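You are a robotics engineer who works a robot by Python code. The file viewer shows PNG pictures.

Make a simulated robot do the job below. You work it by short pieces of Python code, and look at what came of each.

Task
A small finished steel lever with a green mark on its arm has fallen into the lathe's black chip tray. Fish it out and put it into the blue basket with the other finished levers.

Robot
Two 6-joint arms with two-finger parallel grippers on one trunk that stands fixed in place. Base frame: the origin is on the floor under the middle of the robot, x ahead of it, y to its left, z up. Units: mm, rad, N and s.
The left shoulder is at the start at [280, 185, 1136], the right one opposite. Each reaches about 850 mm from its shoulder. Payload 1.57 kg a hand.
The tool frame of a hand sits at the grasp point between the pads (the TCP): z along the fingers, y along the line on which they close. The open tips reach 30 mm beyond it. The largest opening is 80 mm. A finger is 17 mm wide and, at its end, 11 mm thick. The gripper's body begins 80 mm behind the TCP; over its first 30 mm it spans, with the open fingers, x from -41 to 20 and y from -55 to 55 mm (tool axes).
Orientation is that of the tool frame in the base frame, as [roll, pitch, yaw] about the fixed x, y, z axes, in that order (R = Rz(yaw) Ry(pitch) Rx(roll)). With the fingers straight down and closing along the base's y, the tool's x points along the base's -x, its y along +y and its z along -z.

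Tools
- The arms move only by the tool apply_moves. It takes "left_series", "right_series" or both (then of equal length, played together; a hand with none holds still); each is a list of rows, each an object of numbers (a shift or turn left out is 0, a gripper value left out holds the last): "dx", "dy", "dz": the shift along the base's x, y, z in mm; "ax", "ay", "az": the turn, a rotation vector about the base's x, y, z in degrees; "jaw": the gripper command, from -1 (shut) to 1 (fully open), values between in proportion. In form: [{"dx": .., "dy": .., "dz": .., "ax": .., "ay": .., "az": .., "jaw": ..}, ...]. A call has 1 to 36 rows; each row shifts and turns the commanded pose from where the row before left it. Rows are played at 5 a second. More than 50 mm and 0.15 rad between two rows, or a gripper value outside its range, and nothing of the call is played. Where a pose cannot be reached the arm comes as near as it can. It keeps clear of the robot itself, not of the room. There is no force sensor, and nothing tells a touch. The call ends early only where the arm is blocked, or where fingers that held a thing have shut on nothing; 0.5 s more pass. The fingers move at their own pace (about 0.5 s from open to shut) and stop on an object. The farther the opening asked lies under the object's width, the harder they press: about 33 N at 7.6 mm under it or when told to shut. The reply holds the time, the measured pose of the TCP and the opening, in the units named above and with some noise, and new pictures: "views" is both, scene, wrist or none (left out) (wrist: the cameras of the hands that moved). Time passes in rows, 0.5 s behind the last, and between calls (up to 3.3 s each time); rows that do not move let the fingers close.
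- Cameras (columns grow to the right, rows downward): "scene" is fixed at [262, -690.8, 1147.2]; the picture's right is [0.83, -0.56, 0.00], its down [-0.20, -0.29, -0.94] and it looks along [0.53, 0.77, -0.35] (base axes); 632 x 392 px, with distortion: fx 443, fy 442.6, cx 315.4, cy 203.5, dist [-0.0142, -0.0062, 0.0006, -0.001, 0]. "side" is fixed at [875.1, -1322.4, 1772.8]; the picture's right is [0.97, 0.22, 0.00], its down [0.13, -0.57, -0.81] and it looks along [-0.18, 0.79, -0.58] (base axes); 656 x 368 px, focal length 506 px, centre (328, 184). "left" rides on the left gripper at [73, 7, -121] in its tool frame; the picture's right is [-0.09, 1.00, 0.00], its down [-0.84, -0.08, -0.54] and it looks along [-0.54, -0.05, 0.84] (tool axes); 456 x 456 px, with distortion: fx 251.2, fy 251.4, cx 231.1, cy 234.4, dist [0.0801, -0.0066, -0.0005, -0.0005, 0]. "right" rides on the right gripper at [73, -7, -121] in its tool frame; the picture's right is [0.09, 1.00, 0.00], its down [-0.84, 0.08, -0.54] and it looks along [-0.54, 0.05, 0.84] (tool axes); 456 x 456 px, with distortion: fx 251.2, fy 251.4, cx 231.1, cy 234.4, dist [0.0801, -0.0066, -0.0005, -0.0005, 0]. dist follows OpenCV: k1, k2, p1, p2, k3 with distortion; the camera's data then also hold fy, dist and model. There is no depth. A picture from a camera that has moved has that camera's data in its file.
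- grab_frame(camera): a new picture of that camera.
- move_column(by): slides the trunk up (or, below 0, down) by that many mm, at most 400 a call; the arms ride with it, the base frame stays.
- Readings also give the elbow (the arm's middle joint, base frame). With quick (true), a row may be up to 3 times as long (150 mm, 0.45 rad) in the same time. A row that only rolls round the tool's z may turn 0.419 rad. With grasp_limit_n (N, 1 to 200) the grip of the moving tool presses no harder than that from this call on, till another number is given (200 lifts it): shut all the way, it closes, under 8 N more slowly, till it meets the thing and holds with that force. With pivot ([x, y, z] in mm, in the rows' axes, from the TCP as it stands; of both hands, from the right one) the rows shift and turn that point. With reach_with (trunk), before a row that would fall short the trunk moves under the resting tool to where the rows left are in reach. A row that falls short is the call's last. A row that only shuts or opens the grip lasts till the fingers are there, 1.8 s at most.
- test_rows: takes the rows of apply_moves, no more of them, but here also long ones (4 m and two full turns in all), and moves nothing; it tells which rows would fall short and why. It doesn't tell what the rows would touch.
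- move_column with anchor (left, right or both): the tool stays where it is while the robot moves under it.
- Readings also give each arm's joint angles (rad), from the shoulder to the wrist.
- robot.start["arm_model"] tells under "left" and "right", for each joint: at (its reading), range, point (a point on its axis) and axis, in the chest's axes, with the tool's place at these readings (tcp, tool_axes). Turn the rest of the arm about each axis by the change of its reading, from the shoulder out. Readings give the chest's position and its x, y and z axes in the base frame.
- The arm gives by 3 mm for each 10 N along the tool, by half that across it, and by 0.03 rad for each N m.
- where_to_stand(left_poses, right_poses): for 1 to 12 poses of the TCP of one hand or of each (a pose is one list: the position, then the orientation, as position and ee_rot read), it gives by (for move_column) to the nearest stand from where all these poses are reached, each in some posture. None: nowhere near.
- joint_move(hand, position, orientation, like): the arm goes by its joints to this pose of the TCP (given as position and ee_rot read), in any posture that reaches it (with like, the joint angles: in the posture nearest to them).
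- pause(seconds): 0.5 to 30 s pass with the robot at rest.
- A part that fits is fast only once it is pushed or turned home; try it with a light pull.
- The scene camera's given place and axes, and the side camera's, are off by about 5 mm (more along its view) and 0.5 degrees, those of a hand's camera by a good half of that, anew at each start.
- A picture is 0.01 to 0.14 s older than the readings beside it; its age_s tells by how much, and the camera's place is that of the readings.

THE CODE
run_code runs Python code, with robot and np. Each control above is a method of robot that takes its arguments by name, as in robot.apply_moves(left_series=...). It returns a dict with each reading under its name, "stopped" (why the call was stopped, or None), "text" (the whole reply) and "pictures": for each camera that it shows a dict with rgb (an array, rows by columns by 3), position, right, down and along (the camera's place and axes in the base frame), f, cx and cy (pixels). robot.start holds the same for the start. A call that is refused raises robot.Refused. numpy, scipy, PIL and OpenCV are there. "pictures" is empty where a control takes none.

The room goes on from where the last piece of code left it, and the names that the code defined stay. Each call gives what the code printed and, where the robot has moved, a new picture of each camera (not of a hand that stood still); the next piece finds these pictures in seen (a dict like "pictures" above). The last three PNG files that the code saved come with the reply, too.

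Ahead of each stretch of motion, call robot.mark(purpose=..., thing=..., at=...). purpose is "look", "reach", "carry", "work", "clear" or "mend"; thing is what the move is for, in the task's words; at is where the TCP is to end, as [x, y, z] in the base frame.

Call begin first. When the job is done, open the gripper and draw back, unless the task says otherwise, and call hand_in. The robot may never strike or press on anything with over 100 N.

Request:
begin()

```text
The code runs in /workdir/runs/start0.
time_s: 0.0
left_position: [593.0, 111.9, 1103.4]
left_ee_rot: [-3.14, -0.001, -3.141]
left_gripper_width: 80.0
left_joint angles: [-0.227, 0.072, 0.0, 2.086, 0.0, 0.984, 0.227]
left_elbow: [335.0, 171.3, 1459.6]
right_position: [527.8, -302.5, 1109.6]
right_ee_rot: [3.141, 0.001, 3.141]
right_gripper_width: 80.3
right_joint angles: [0.445, -0.07, 0.0, 2.227, 0.0, 0.984, -0.443]
right_elbow: [291.4, -191.8, 1466.8]
trunk travel left (down, up): [-731.0, 259.0]
chest position: [280.0, -0.5, 1135.2]
chest axes: [[1.0, -0.0002, -0.0001], [0.0002, 1.0, 0.0], [0.0001, 0.0, 1.0]]
at 0 s; pictures: scene, right, left, side
```

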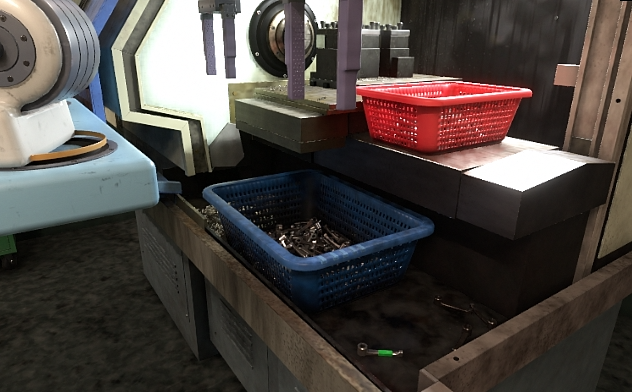

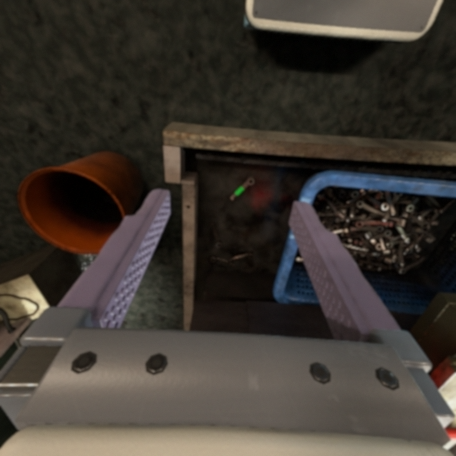

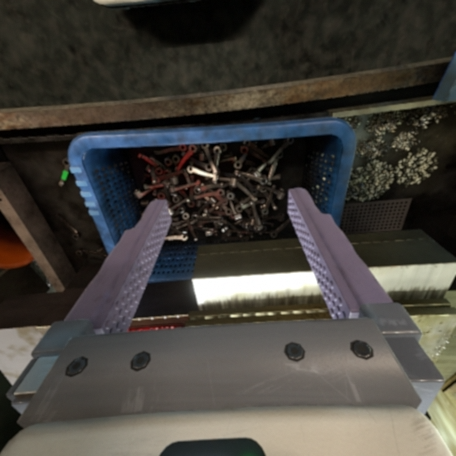

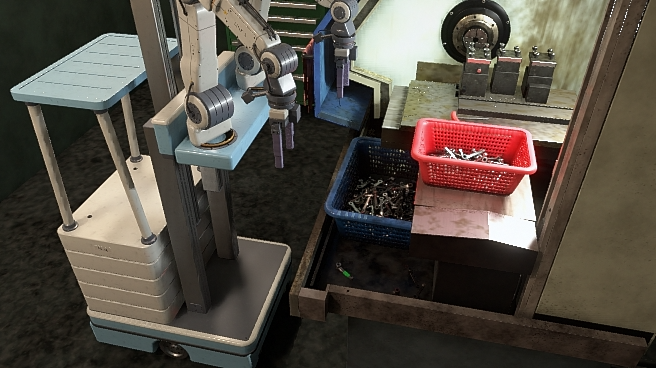

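```python
from PIL import Image
import cv2
S=robot.start
print(S.keys())
print(S['arm_model'])
P=S['pictures']
for k,v in P.items():
    print(k,{a:b for a,b in v.items() if a!='rgb'})
def crop(p,box,s,name):
    im=Image.fromarray(p['rgb']).crop(box)
    im=im.resize((im.width*s,im.height*s),Image.BICUBIC); im.save(name)
crop(P['scene'],(330,280,510,392),6,'a.png')
crop(P['right'],(190,150,310,280),8,'b.png')
crop(P['side'],(290,220,450,330),6,'c.png')
```

```text
dict_keys(['stopped', 'text', 'time_s', 'left_position', 'left_ee_rot', 'left_gripper_width', 'left_joint angles', 'left_elbow', 'right_position', 'right_ee_rot', 'right_gripper_width', 'right_joint angles', 'right_elbow', 'trunk travel left (down, up)', 'chest position', 'chest axes', 'pictures', 'arm_model'])
{'left': {'at': [-0.22742, 0.07086, 0.0, 2.08584, 0.0, 0.98489, 0.22724], 'range': [[-1.95477, 1.95477], [-0.31416, 2.70526], [0.0, 0.0], [0.03491, 2.56563], [-2.86234, 2.86234], [-2.00713, 2.00713], [-3.00197, 3.00197]], 'point': [[-0.1, 185.0, -99.9], [-0.1, 185.0, 0.1], [6.7, 183.4, 98.4], [57.0, 171.8, 325.4], [151.9, 149.9, 303.4], [312.7, 112.6, 193.8], [312.7, 112.6, 123.8]], 'axis': [[-0.0001, 0.0, 1.0], [0.2255, 0.9742, 0.0], [0.0, 0.0, 0.0], [0.2255, 0.9742, 0.0], [-0.8118, 0.1879, 0.5529], [0.2255, 0.9742, 0.0], [0.0, 0.0, 1.0]], 'slides': [False, False, False, False, False, False, False], 'tcp': [312.7, 112.6, -31.2], 'tool_axes': [[-1.0, 0.0002, 0.0], [0.0002, 1.0, 0.0], [0.0, 0.0, -1.0]]}, 'right': {'at': [0.44436, -0.07034, 0.0, 2.22739, 0.0, 0.98454, -0.44401], 'range': [[-1.95477, 1.95477], [-0.31416, 2.70526], [0.0, 0.0], [0.03491, 2.56563], [-2.86234, 2.86234], [-2.00713, 2.00713], [-3.00197, 3.00197]], 'point': [[-0.1, -185.0, -99.9], [-0.1, -185.0, 0.1], [-6.3, -182.0, 98.5], [11.0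, -190.3, 330.4], [98.9, -232.1, 308.4], [247.9, -303.0, 198.7], [247.9, -303.0, 128.7]], 'axis': [[0.0001, 0.0, -1.0], [0.4298, 0.9029, 0.0], [0.0, 0.0, 0.0], [0.4298, 0.9029, 0.0], [0.7521, -0.358, -0.5533], [0.4298, 0.9029, 0.0], [-0.0001, 0.0, -1.0]], 'slides': [False, False, False, False, False, False, False], 'tcp': [247.9, -303.0, -26.3], 'tool_axes': [[-1.0, 0.0002, 0.0001], [0.0002, 1.0, 0.0], [-0.0001, 0.0, -1.0]]}}
scene {'position': array([ 262. , -690.8, 1147.2]), 'right': array([ 0.8278, -0.5611,  0.    ]), 'down': array([-0.1972, -0.291 , -0.9362]), 'along': array([ 0.5253,  0.7749, -0.3515]), 'f': 443.0, 'cx': 315.4, 'cy': 203.5, 'fy': 442.6, 'dist': array([-0.0142, -0.0062,  0.0006, -0.001 ,  0.    ]), 'model': 'radial', 'age_s': 0.036}
right {'position': array([ 455.4, -311.2, 1232. ]), 'right': array([-9.160e-02,  9.958e-01, -8.000e-04]), 'down': array([0.8374, 0.0774, 0.5411]), 'along': array([ 0.5388,  0.0489, -0.841 ]), 'f': 251.2, 'cx': 231.1, 'cy': 234.4, 'fy': 251.4, 'dist': array([ 0.0801, -0.0066, -0.0005, -0.0005,  0.    ]), 'model': 'radial', 'age_s': 0.027}
left {'position': array([ 519.5,  119.6, 1226.4]), 'right': array([9.260e-02, 9.957e-01, 9.000e-04]), 'down': array([ 0.8368, -0.0783,  0.542 ]), 'along': array([ 0.5397, -0.0495, -0.8404]), 'f': 251.2, 'cx': 231.1, 'cy': 234.4, 'fy': 251.4, 'dist': array([ 0.0801, -0.0066, -0.0005, -0.0005,  0.    ]), 'model': 'radial', 'age_s': 0.028}
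side {'position': array([  875.1, -1322.4,  1772.8]), 'right': array([0.975 , 0.2222, 0.    ]), 'down': array([ 0.1297, -0.5692, -0.8119]), 'along': array([-0.1804,  0.7916, -0.5838]), 'f': 505.5, 'cx': 328.0, 'cy': 184.0, 'age_s': 0.044}
at 0 s; pictures: a.png, b.png, c.png
```

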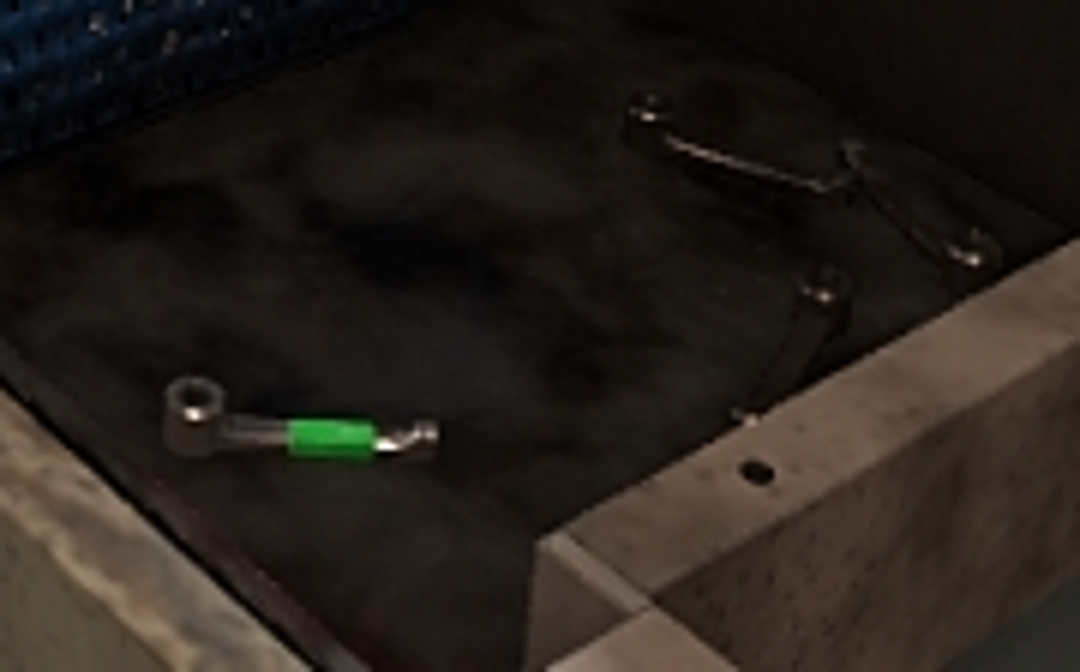

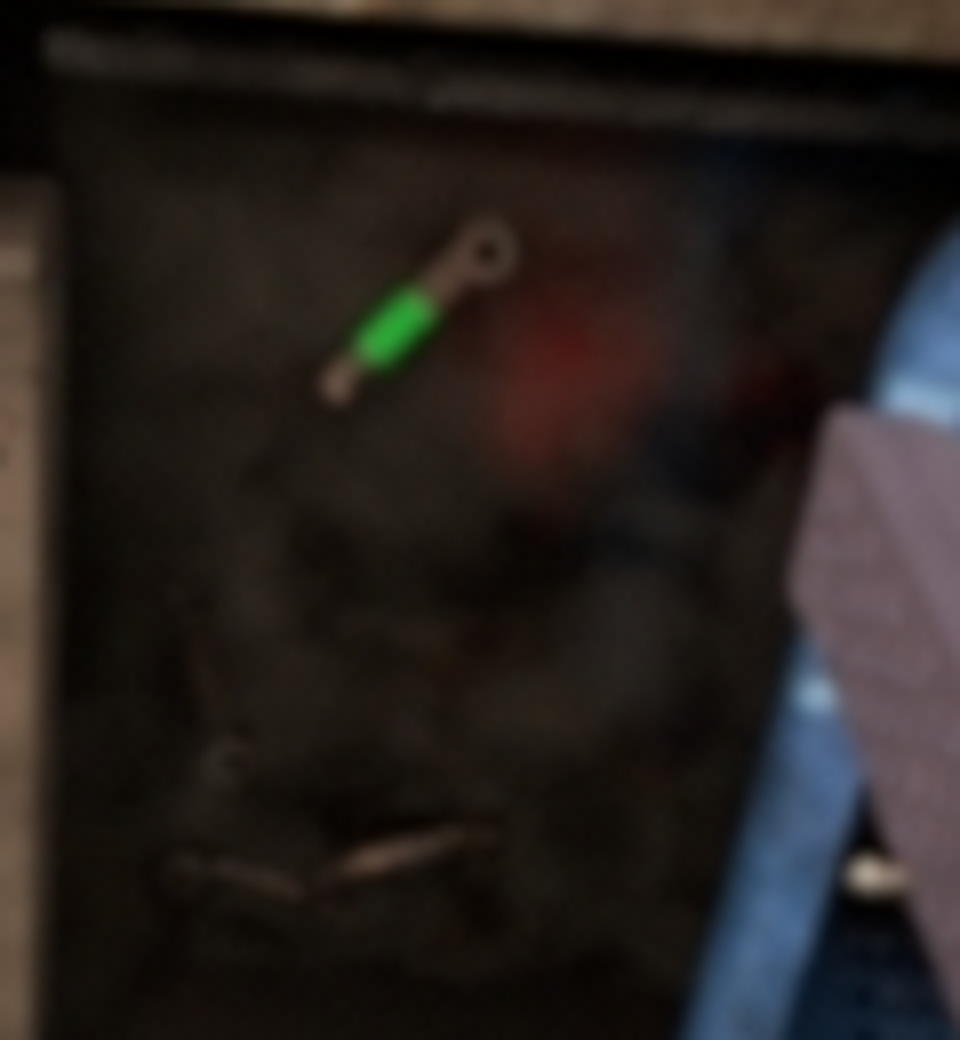

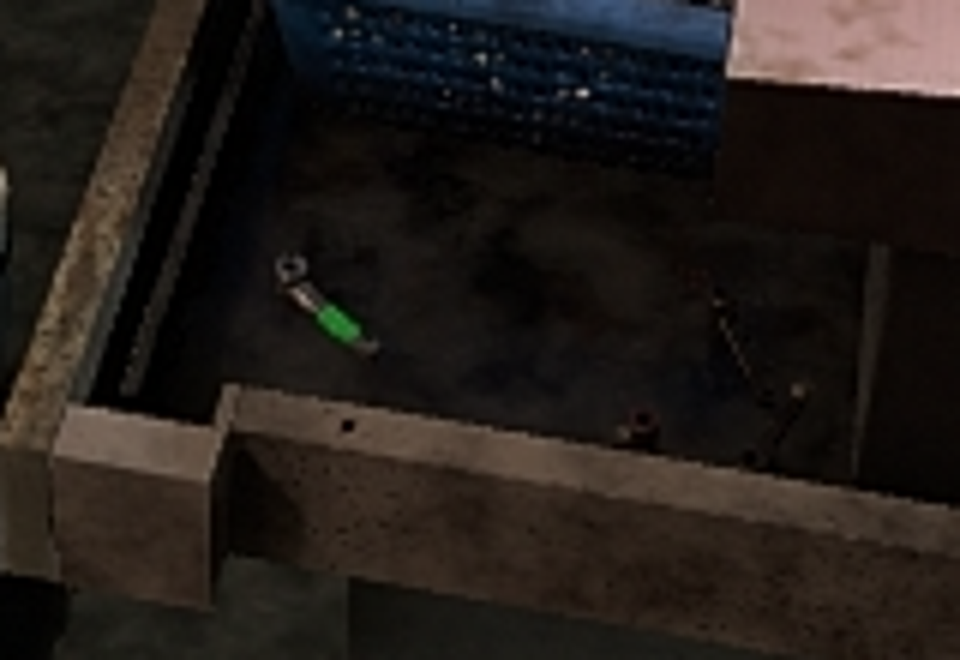

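```python
def ray(p,u,v):
    K=np.array([[p['f'],0,p['cx']],[0,p.get('fy',p['f']),p['cy']],[0,0,1]])
    d=p.get('dist',np.zeros(5))
    x,y=cv2.undistortPoints(np.array([[[u,v]]],float),K,np.array(d,float))[0,0]
    r=x*np.array(p['right'])+y*np.array(p['down'])+np.array(p['along'])
    return np.array(p['position'],float),r/np.linalg.norm(r)
def proj(p,X):
    K=np.array([[p['f'],0,p['cx']],[0,p.get('fy',p['f']),p['cy']],[0,0,1]])
    d=p.get('dist',np.zeros(5))
    X=np.atleast_2d(X)-np.array(p['position'])
    C=np.stack([X@p['right'],X@p['down'],X@p['along']],1)
    return cv2.projectPoints(C,np.zeros(3),np.zeros(3),K,np.array(d,float))[0][:,0]
def tri(obs):
    A=np.zeros((3,3));b=np.zeros(3);rs=[]
    for p,u,v in obs:
        o,r=ray(p,u,v);M=np.eye(3)-np.outer(r,r);A+=M;b+=M@o;rs.append((o,M))
    X=np.linalg.solve(A,b)
    return X.round(1),[round(float(np.linalg.norm(M@(X-o))),1) for o,M in rs]
def onz(p,u,v,z):
    o,r=ray(p,u,v);return (o+r*(z-o[2])/r[2]).round(1)
def green(p,box=None):
    a=p['rgb'].astype(int)
    m=(a[...,1]>a[...,0]+35)&(a[...,1]>a[...,2]+35)
    if box:
        mm=np.zeros_like(m);mm[box[1]:box[3],box[0]:box[2]]=1;m&=mm
    ys,xs=np.nonzero(m);return xs.mean(),ys.mean(),len(xs)
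G={k:green(P[k],b) for k,b in dict(scene=(350,330,420,370),side=(330,260,360,290),right=(220,170,260,210),left=(50,160,80,190)).items()}
print(G)
print(tri([(P[k],*G[k][:2]) for k in G]))
import itertools
for c in itertools.combinations(G,2): print(c,tri([(P[k],*G[k][:2]) for k in c]))
def cc(box,s,u,v): return box[0]+(u+.5)/s-.5, box[1]+(v+.5)/s-.5
sc=lambda u,v:(P['scene'],*cc((330,280),6,u,v))
ri=lambda u,v:(P['right'],*cc((190,150),8,u,v))
si=lambda u,v:(P['side'],*cc((290,220),6,u,v))
print('boss',tri([sc(194,393),ri(487,251),si(290,265)]))
print('tip',tri([sc(426,430),ri(337,386),si(371,346)]))
print('rail corner',tri([sc(556,532),ri(55,180),si(228,384)]))
crop(P['scene'],(120,100,632,392),3,'a.png')
crop(P['right'],(140,100,456,340),4,'b.png')
crop(P['side'],(270,100,560,340),5,'c.png')
```

```text
{'scene': (np.float64(384.91764705882355), np.float64(352.43529411764706), 85), 'side': (np.float64(345.9230769230769), np.float64(273.3076923076923), 26), 'right': (np.float64(238.77966101694915), np.float64(190.52542372881356), 59), 'left': (np.float64(64.4), np.float64(174.78333333333333), 60)}
(array([ 687.7, -267.8,  669.9]), [3.2, 4.1, 4.4, 1.8])
('scene', 'side') (array([ 688.3, -263.1,  666.6]), [2.8, 2.8])
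('scene', 'right') (array([ 687. , -270.2,  669.8]), [3.1, 3.1])
('scene', 'left') (array([ 686.4, -267.5,  667.5]), [0.6, 0.6])
('side', 'right') (array([ 688.6, -271.2,  677.3]), [1.9, 1.9])
('side', 'left') (array([ 687.4, -264.7,  671.6]), [1.7, 1.7])
('right', 'left') (array([ 690.1, -271. ,  664.2]), [2.1, 2.1])
boss (array([ 658. , -245.8,  683.1]), [3.6, 3.0, 3.6])
tip (array([ 706.9, -284.2,  675. ]), [3.8, 2.9, 4.0])
rail corner (array([ 649.3, -367.7,  722.3]), [7.1, 12.6, 7.2])
at 0 s; pictures: a.png, b.png, c.png
```

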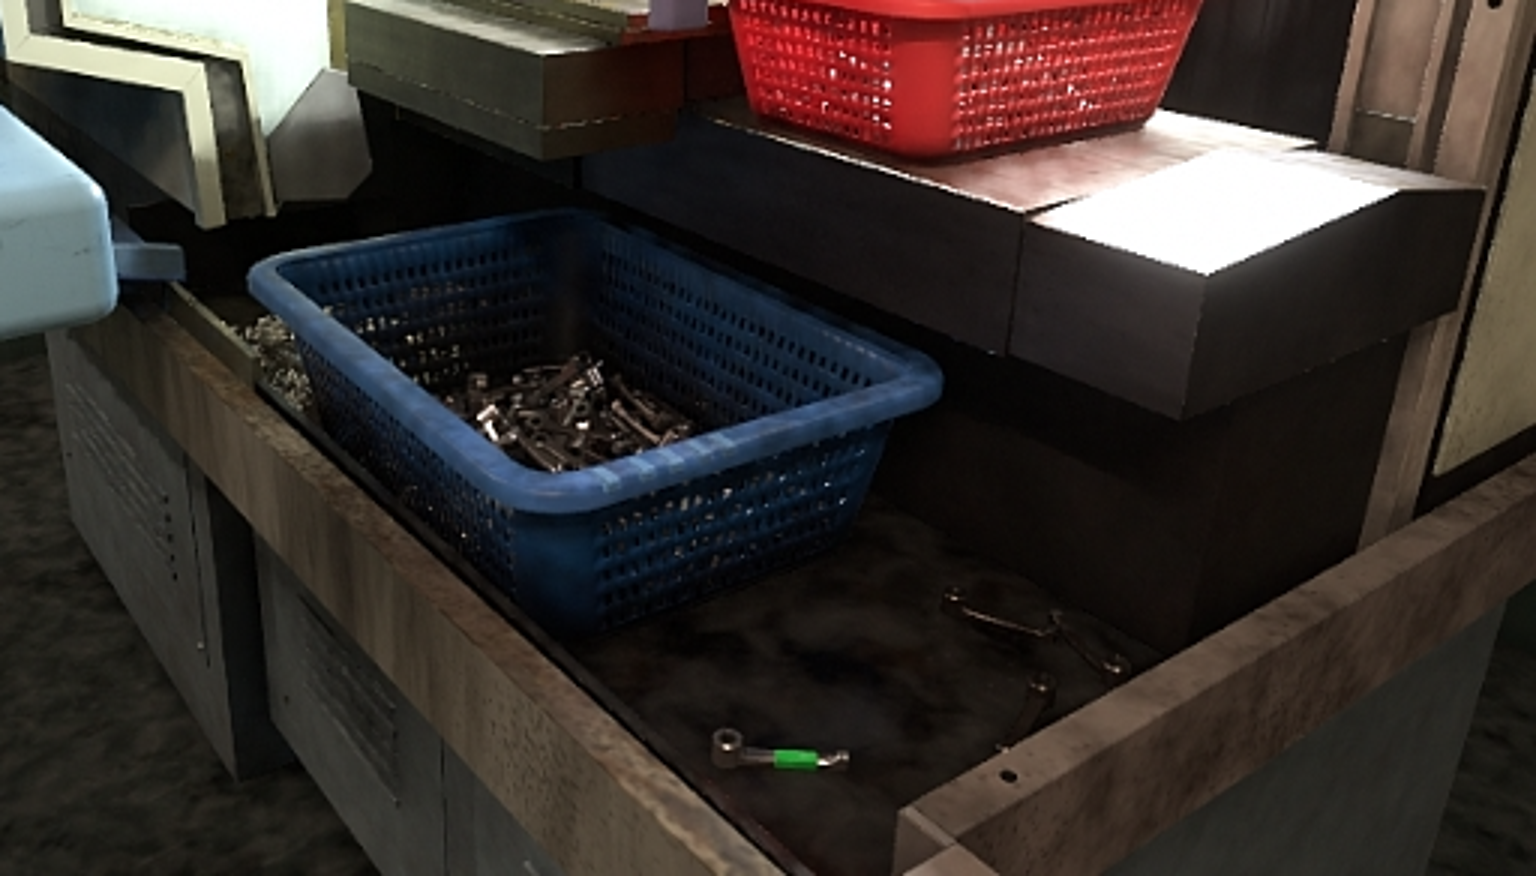

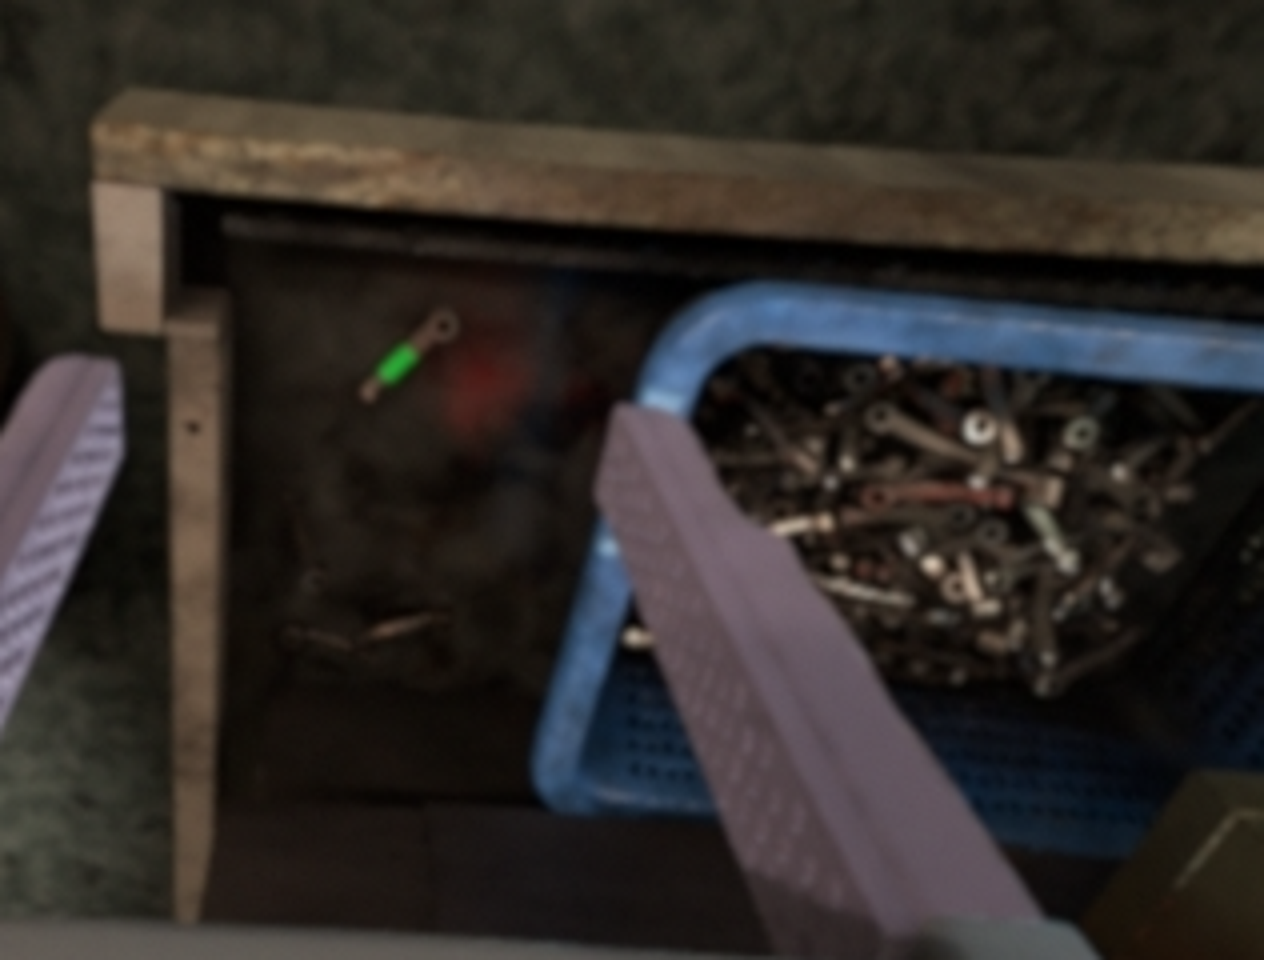

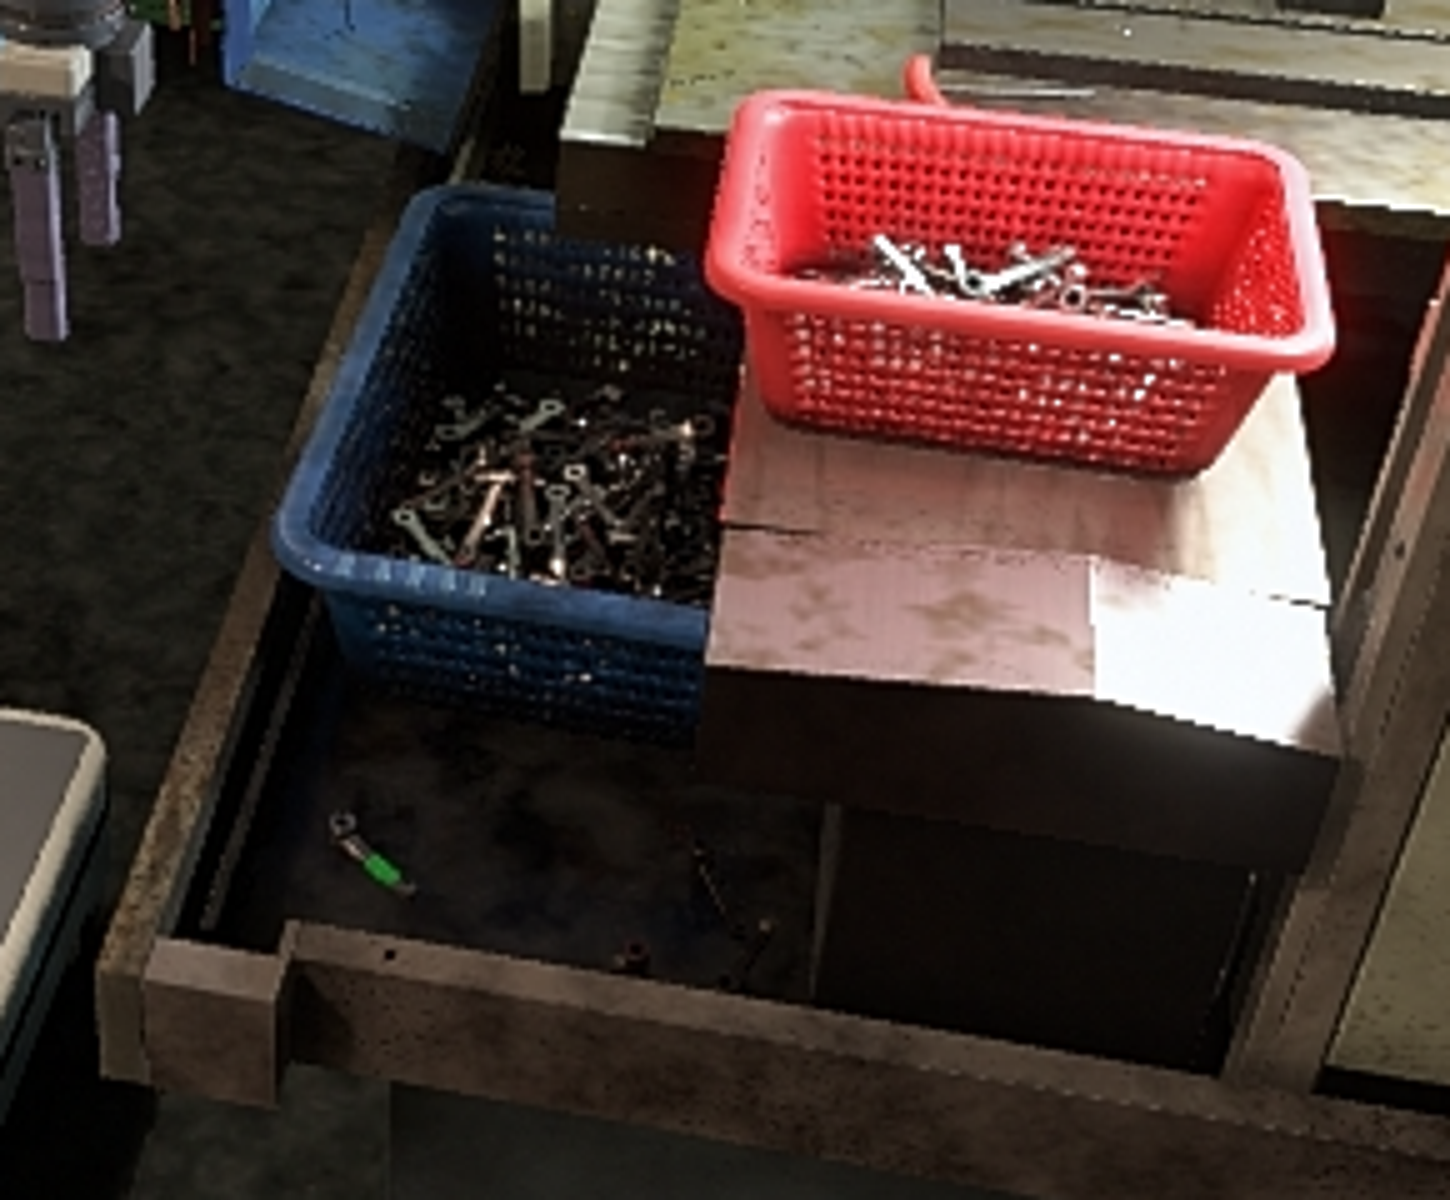

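```python
sc=lambda u,v:(P['scene'],*cc((120,100),3,u,v))
ri=lambda u,v:(P['right'],*cc((140,100),4,u,v))
si=lambda u,v:(P['side'],*cc((270,100),5,u,v))
print('rail hole',tri([sc(1009,776),ri(193,427),si(390,954)]))
print('front rail inner corner',tri([ri(166,185),si(158,937)]))
print('bed corner top',tri([sc(1208,276),si(706,664)]))
print('bed corner2 top',tri([sc(1024,213),si(720,523)]))
print('bed corner bot',tri([sc(1183,420),si(698,780)]))
print('carriage corner top',tri([sc(541,55),si(560,140)]))
print('carriage corner bot',tri([sc(543,160),si(556,235)]))
print('basket corner near',tri([sc(545,485),ri(705,320),si(300,550)]))
print('basket corner far',tri([sc(268,268),si(430,200),(P['left'],345,127)]))
for z in (790,800,810,820):
    print(z,[onz(*sc(*a),z) for a in [(545,485),(268,268),(925,375),(580,213)]],[onz(P['left'],*a,z) for a in [(80,142),(345,127)]])
crop(P['left'],(50,100,380,320),4,'a.png')
crop(P['side'],(130,0,400,200),5,'b.png')
```

```text
rail hole (array([ 713.8, -382.2,  725.3]), [3.6, 2.4, 3.5])
front rail inner corner (array([ 587. , -396. ,  726.5]), [1.1, 1.1])
bed corner top (array([ 864.9, -348. ,  935.4]), [3.1, 3.1])
bed corner2 top (array([ 861.9, -237.6,  940.9]), [2.4, 2.4])
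bed corner bot (array([ 868.1, -346.2,  855.1]), [3.0, 3.0])
carriage corner top (array([731.7,  57.1, 997.8]), [0.6, 0.6])
carriage corner bot (array([733.4,  59.7, 926.5]), [1.4, 1.4])
basket corner near (array([ 606.5, -143.5,  803.1]), [1.1, 5.5, 5.7])
basket corner far (array([613.6, 285.7, 806.8]), [1.9, 0.7, 2.3])
790 [array([ 618.8, -121.9,  790. ]), array([632.7, 332.8, 790. ]), array([ 916.9, -133.7,  790. ]), array([940.2, 321.8, 790. ])] [array([ 599.5, -133.6,  790. ]), array([615. , 292.6, 790. ])]
800 [array([ 608.8, -137.8,  800. ]), array([622.3, 304.1, 800. ]), array([ 898.6, -149.3,  800. ]), array([921.2, 293.5, 800. ])] [array([ 597.7, -127.8,  800. ]), array([612.8, 288.6, 800. ])]
810 [array([ 598.8, -153.7,  810. ]), array([612. , 275.5, 810. ]), array([ 880.3, -164.9,  810. ]), array([902.2, 265.1, 810. ])] [array([ 595.9, -122. ,  810. ]), array([610.6, 284.7, 810. ])]
820 [array([ 588.8, -169.7,  820. ]), array([601.6, 246.8, 820. ]), array([ 861.9, -180.5,  820. ]), array([883.2, 236.8, 820. ])] [array([ 594. , -116.2,  820. ]), array([608.4, 280.7, 820. ])]
at 0 s; pictures: a.png, b.png
```

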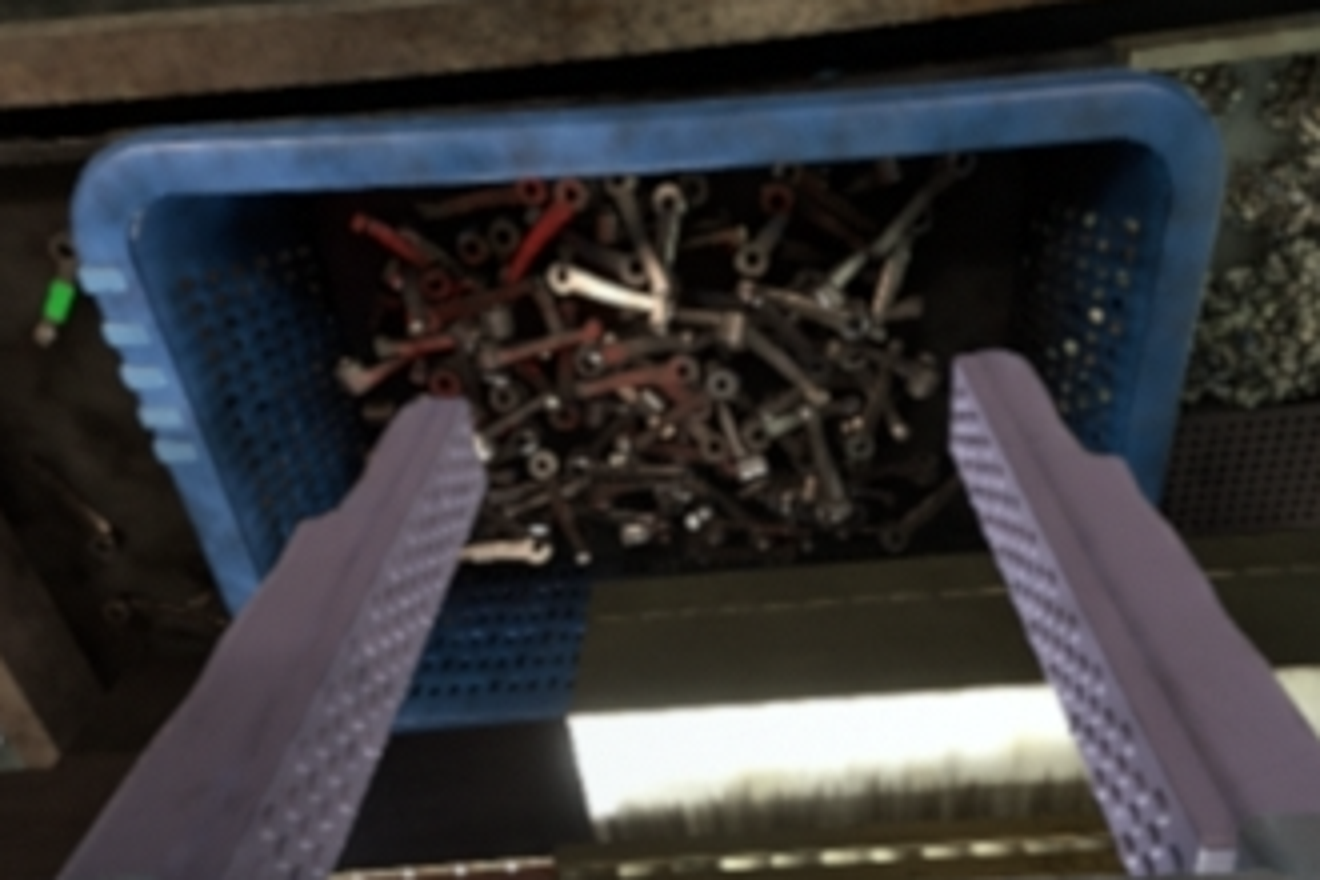

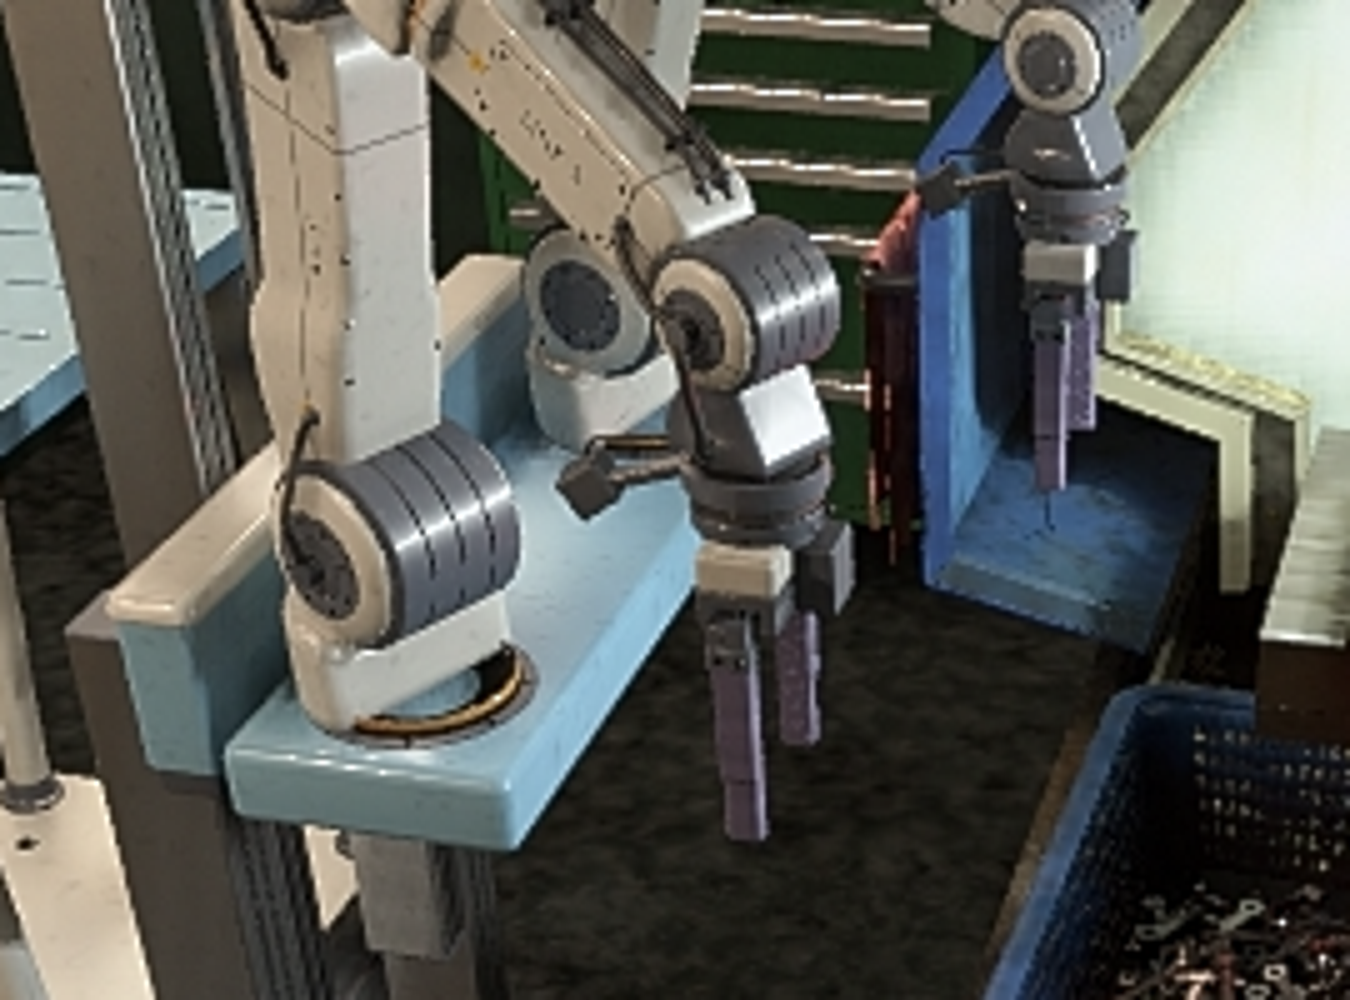

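```python
from scipy.spatial.transform import Rotation as Rot
def bez(pts,n=400):
    pts=np.array(pts,float);t=np.linspace(0,1,n)[:,None,None]
    q=np.repeat(pts[None],n,0)
    while q.shape[1]>1: q=(1-t)*q[:,:-1]+t*q[:,1:]
    return q[:,0]
def rows_along(curve,n,rot=(0,0,0),jaw=None,j0=None):
    s=np.r_[0,np.cumsum(np.linalg.norm(np.diff(curve,axis=0),axis=1))]
    t=np.linspace(0,1,n+1);e=0.25*t+0.75*(3*t**2-2*t**3)
    Q=np.stack([np.interp(e*s[-1],s,curve[:,i]) for i in range(3)],1)
    R=[]
    for i in range(n):
        d=Q[i+1]-Q[i];de=e[i+1]-e[i]
        r=dict(dx=float(d[0]),dy=float(d[1]),dz=float(d[2]),ax=float(rot[0]*de),ay=float(rot[1]*de),az=float(rot[2]*de))
        if jaw is not None: r['jaw']=float(j0+(jaw-j0)*min(1,(i+1)/max(1,n-3)))
        R.append(r)
    return R
p0=np.array(S['right_position'])
hov=np.array([680,-263,765.])
rows=rows_along(bez([p0,[670,-266,960],hov]),12,(0,0,-38),jaw=-0.1,j0=1)
print(max(np.linalg.norm([r['dx'],r['dy'],r['dz']]) for r in rows))
print(robot.test_rows(right_series=rows+[dict(dz=-72),dict(dz=180),dict(dx=20,dy=230),dict(dz=-130)])['text'])
```

```text
44.061569730570874
every row is in reach
at 0 s; pictures: scene, side
```

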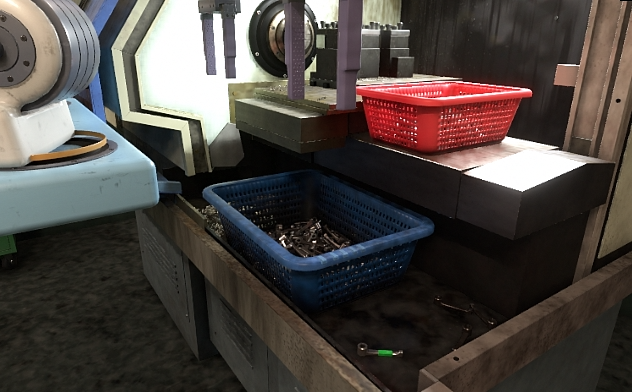

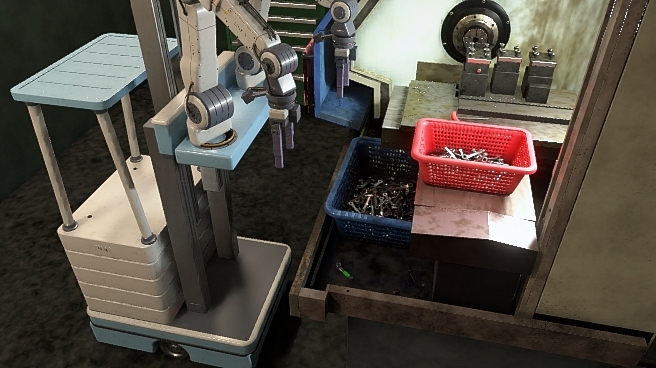

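```python
hov=np.array([680,-263,745.])
rows=rows_along(bez([p0,[675,-264,950],hov]),13,(0,0,-38),jaw=-0.1,j0=1)
robot.mark(purpose="reach",thing="steel lever with the green mark",at=hov.tolist())
r=robot.apply_moves(right_series=rows,views="both")
print(r['text'])
H=r['pictures'];print(H.keys())
crop(H['right'],(130,80,330,280),5,'a.png')
crop(H['scene'],(320,260,470,392),7,'b.png')
```

```text
time_s: 3.2
left_position: [593.1, 111.9, 1103.3]
left_ee_rot: [-3.14, -0.001, -3.141]
left_gripper_width: 80.0
left_joint angles: [-0.229, 0.072, 0.0, 2.086, 0.0, 0.984, 0.227]
left_elbow: [335.0, 171.3, 1459.6]
right_position: [681.1, -264.8, 745.9]
right_ee_rot: [-3.138, -0.002, 2.48]
right_gripper_width: 36.0
right_joint angles: [0.194, 1.121, 0.0, 1.805, -0.009, 0.22, 0.476]
right_elbow: [584.9, -243.3, 1248.5]
right joints allow a turn about the tool's z of: [2.443, -3.491]
trunk travel left (down, up): [-731.0, 259.0]
chest position: [280.0, -0.4, 1135.2]
chest axes: [[1.0, 0.0, -0.0001], [0.0, 1.0, 0.0], [0.0001, 0.0, 1.0]]
dict_keys(['scene', 'right'])
at 3 s; pictures: scene, right, side, a.png, b.png
```

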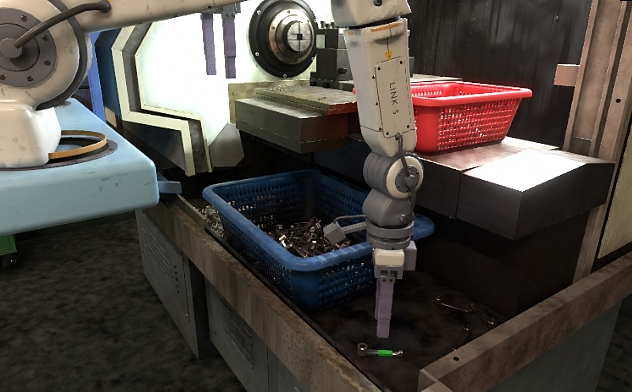

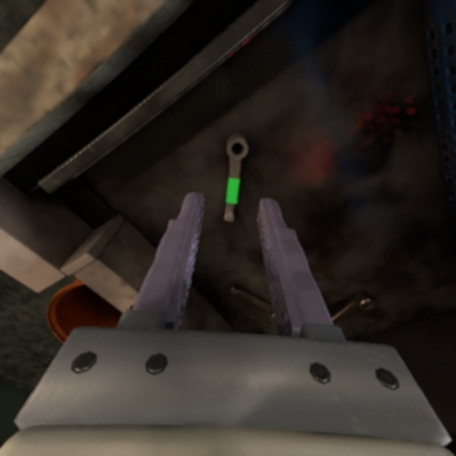

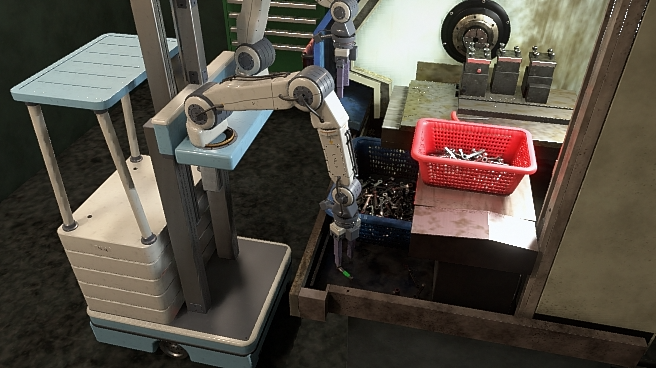

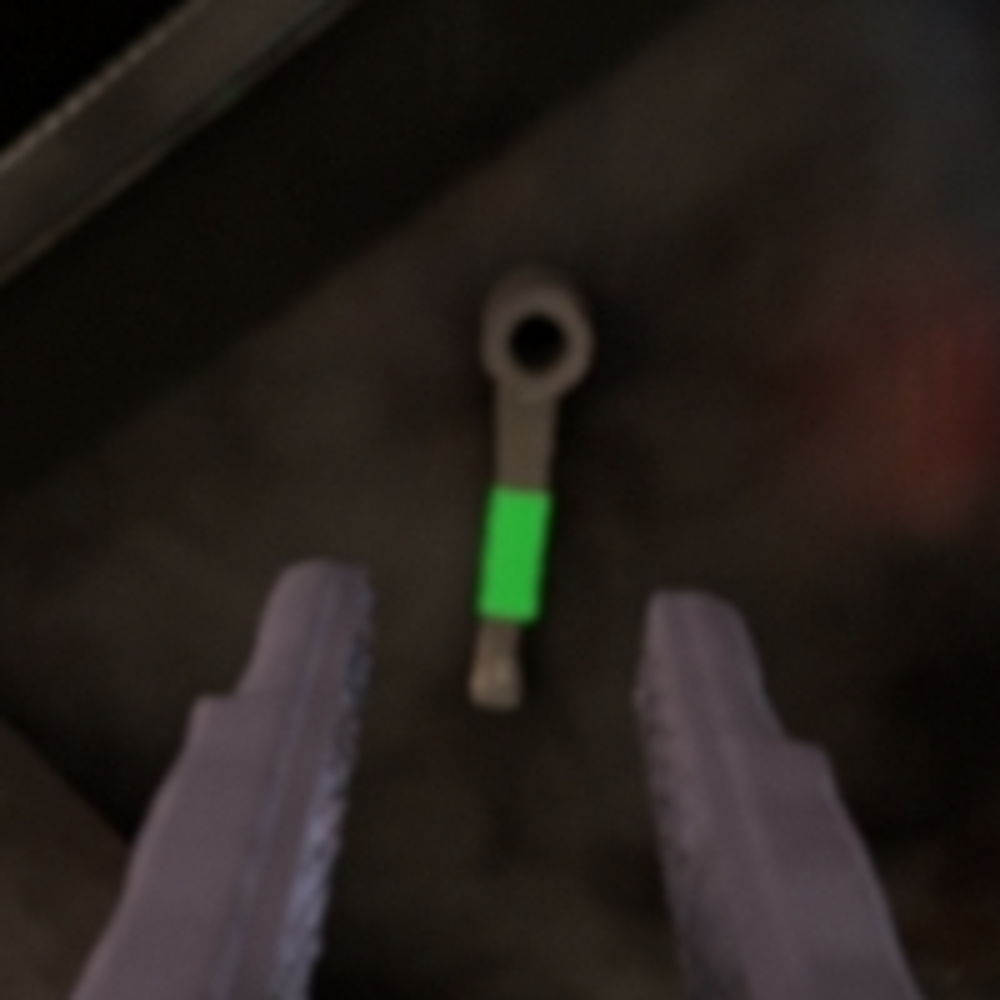

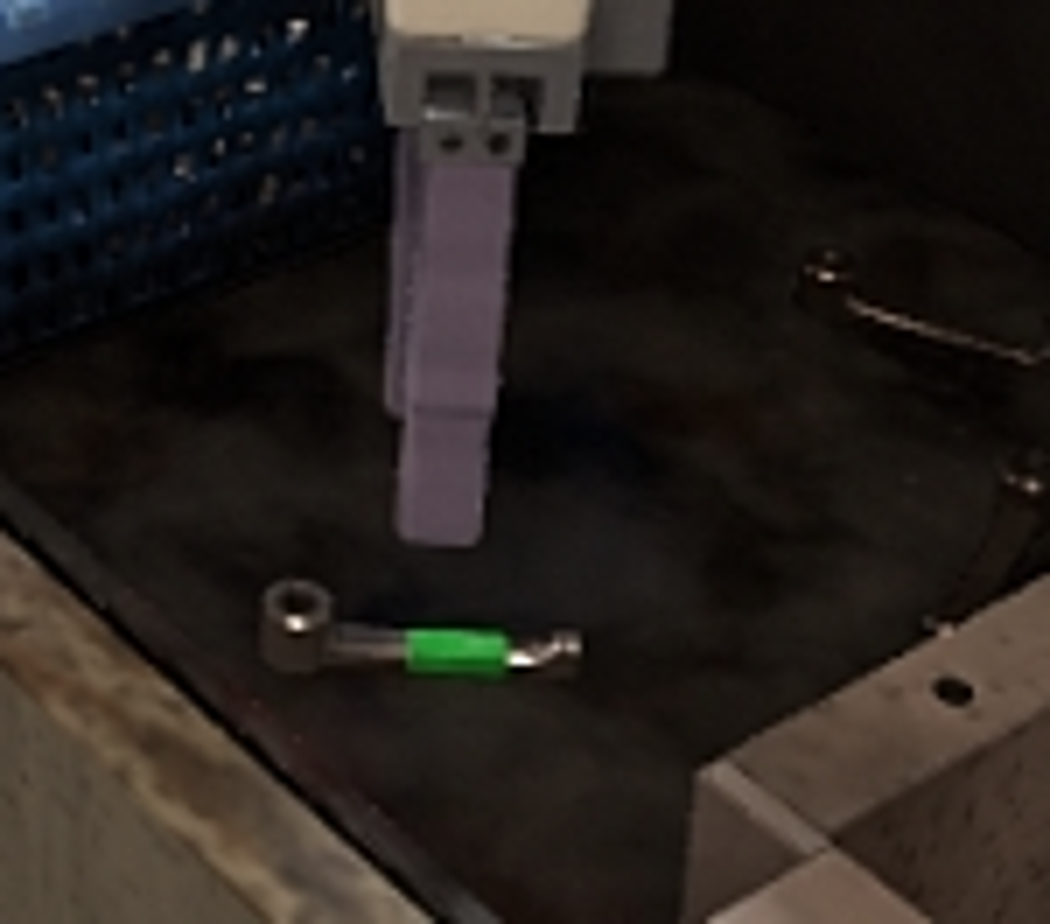

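```python
tcp=np.array(r['right_position']);Rt=Rot.from_euler('xyz',r['right_ee_rot']).as_matrix()
T=lambda x,y,z:tcp+Rt@np.array([x,y,z])
tipo=T(0,-29,30)
pr=proj(H['scene'],tipo)[0];ob=np.array(cc((320,260),7,439,546))
print('finger tip pred/obs',pr,ob);off=pr-ob
sc=lambda u,v:(H['scene'],*(np.array(cc((320,260),7,u,v))+off))
ri=lambda u,v:(H['right'],*cc((130,80),5,u,v))
for n,a,b in [('boss top',(297,602),(537,341)),('green top',(457,638),(514,555)),('tip',(566,640),(495,688))]:
    X,e=tri([sc(*a),ri(*b)]);print(n,X,e,(Rt.T@(X-tcp)).round(1))
# finger tips in hand camera
print((proj(H['right'],np.array([T(8.5,-18,30),T(8.5,18,30),T(-8.5,-18,30),T(-8.5,18,30)]))-[130,80]+.5)*5-.5)
B,_=tri([sc(297,602),ri(537,341)])
print('boss dia',np.linalg.norm(onz(*ri(482,341),B[2])-onz(*ri(593,341),B[2])))
Gt,_=tri([sc(457,638),ri(514,555)])
print('green w',np.linalg.norm(onz(*ri(484,552),Gt[2])-onz(*ri(545,558),Gt[2])))
for z in range(658,676,2):
    X=B+Rt@np.array([0,-8,0]);X[2]=z
    Y=Gt+Rt@np.array([0,-4.5,0]);Y[2]=z
    print(z,((proj(H['scene'],np.array([X,Y]))-off-[320,260]+.5)*7-.5).round().tolist())
print(tri([(P['left'],*G['left'][:2]),(H['right'],*green(H['right'])[:2])]),tri([(P['right'],*G['right'][:2]),(H['right'],*green(H['right'])[:2])]))
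```

```text
finger tip pred/obs [384.78314161 339.28490814] [382.28571429 337.57142857]
boss top [ 660.2 -247.3  676. ] [0.9, 0.9] [27.1  1.2 70. ]
green top [ 689.6 -270.   667.7] [0.7, 0.7] [-10.1   1.4  78.2]
tip [ 708.5 -286.2  669.4] [0.7, 0.7] [-34.9   0.2  76.4]
[[378.26635139 551.11277519]
 [656.66694973 574.98444027]
 [374.03869214 668.51747118]
 [637.12135101 689.81208146]]
boss dia 16.28281302478165
green w 10.385566907973795
658 [[299.0, 687.0], [459.0, 684.0]]
660 [[300.0, 680.0], [460.0, 677.0]]
662 [[300.0, 673.0], [460.0, 670.0]]
664 [[300.0, 666.0], [461.0, 663.0]]
666 [[301.0, 659.0], [461.0, 656.0]]
668 [[301.0, 652.0], [462.0, 648.0]]
670 [[301.0, 645.0], [462.0, 641.0]]
672 [[302.0, 638.0], [463.0, 634.0]]
674 [[302.0, 631.0], [463.0, 627.0]]
(array([ 689.7, -270.9,  664. ]), [1.6, 1.6]) (array([ 691.7, -271.2,  664.6]), [0.5, 0.5])
at 3 s; pictures: none, as the robot has not moved
```

```python
g=T(3,1.5,0);g[2]=692.3
rows=rows_along(bez([tcp,[g[0],g[1],725],g]),5)+[dict(dz=0),dict(jaw=-1),dict(dz=0)]
robot.mark(purpose="reach",thing="steel lever with the green mark",at=g.round(1).tolist())
r=robot.apply_moves(right_series=rows,views="both")
print(r['text'])
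H2=r['pictures']
crop(H2['right'],(130,100,330,300),5,'a.png')
crop(H2['scene'],(320,260,470,392),7,'b.png')
```

```text
time_s: 5.5
left_position: [593.1, 111.9, 1103.2]
left_ee_rot: [-3.14, -0.001, -3.141]
left_gripper_width: 80.0
left_joint angles: [-0.229, 0.072, 0.0, 2.086, 0.0, 0.984, 0.227]
left_elbow: [335.0, 171.3, 1459.6]
right_position: [679.7, -260.9, 690.4]
right_ee_rot: [-3.138, -0.002, 2.48]
right_gripper_width: 8.2
right_joint angles: [0.187, 1.274, 0.0, 1.702, -0.01, 0.168, 0.485]
right_elbow: [599.9, -244.9, 1199.0]
right joints allow a turn about the tool's z of: [2.443, -3.491]
trunk travel left (down, up): [-731.0, 259.0]
chest position: [280.0, -0.4, 1135.2]
chest axes: [[1.0, 0.0, -0.0001], [0.0, 1.0, 0.0], [0.0001, 0.0, 1.0]]
at 5 s; pictures: scene, right, side, a.png, b.png
```

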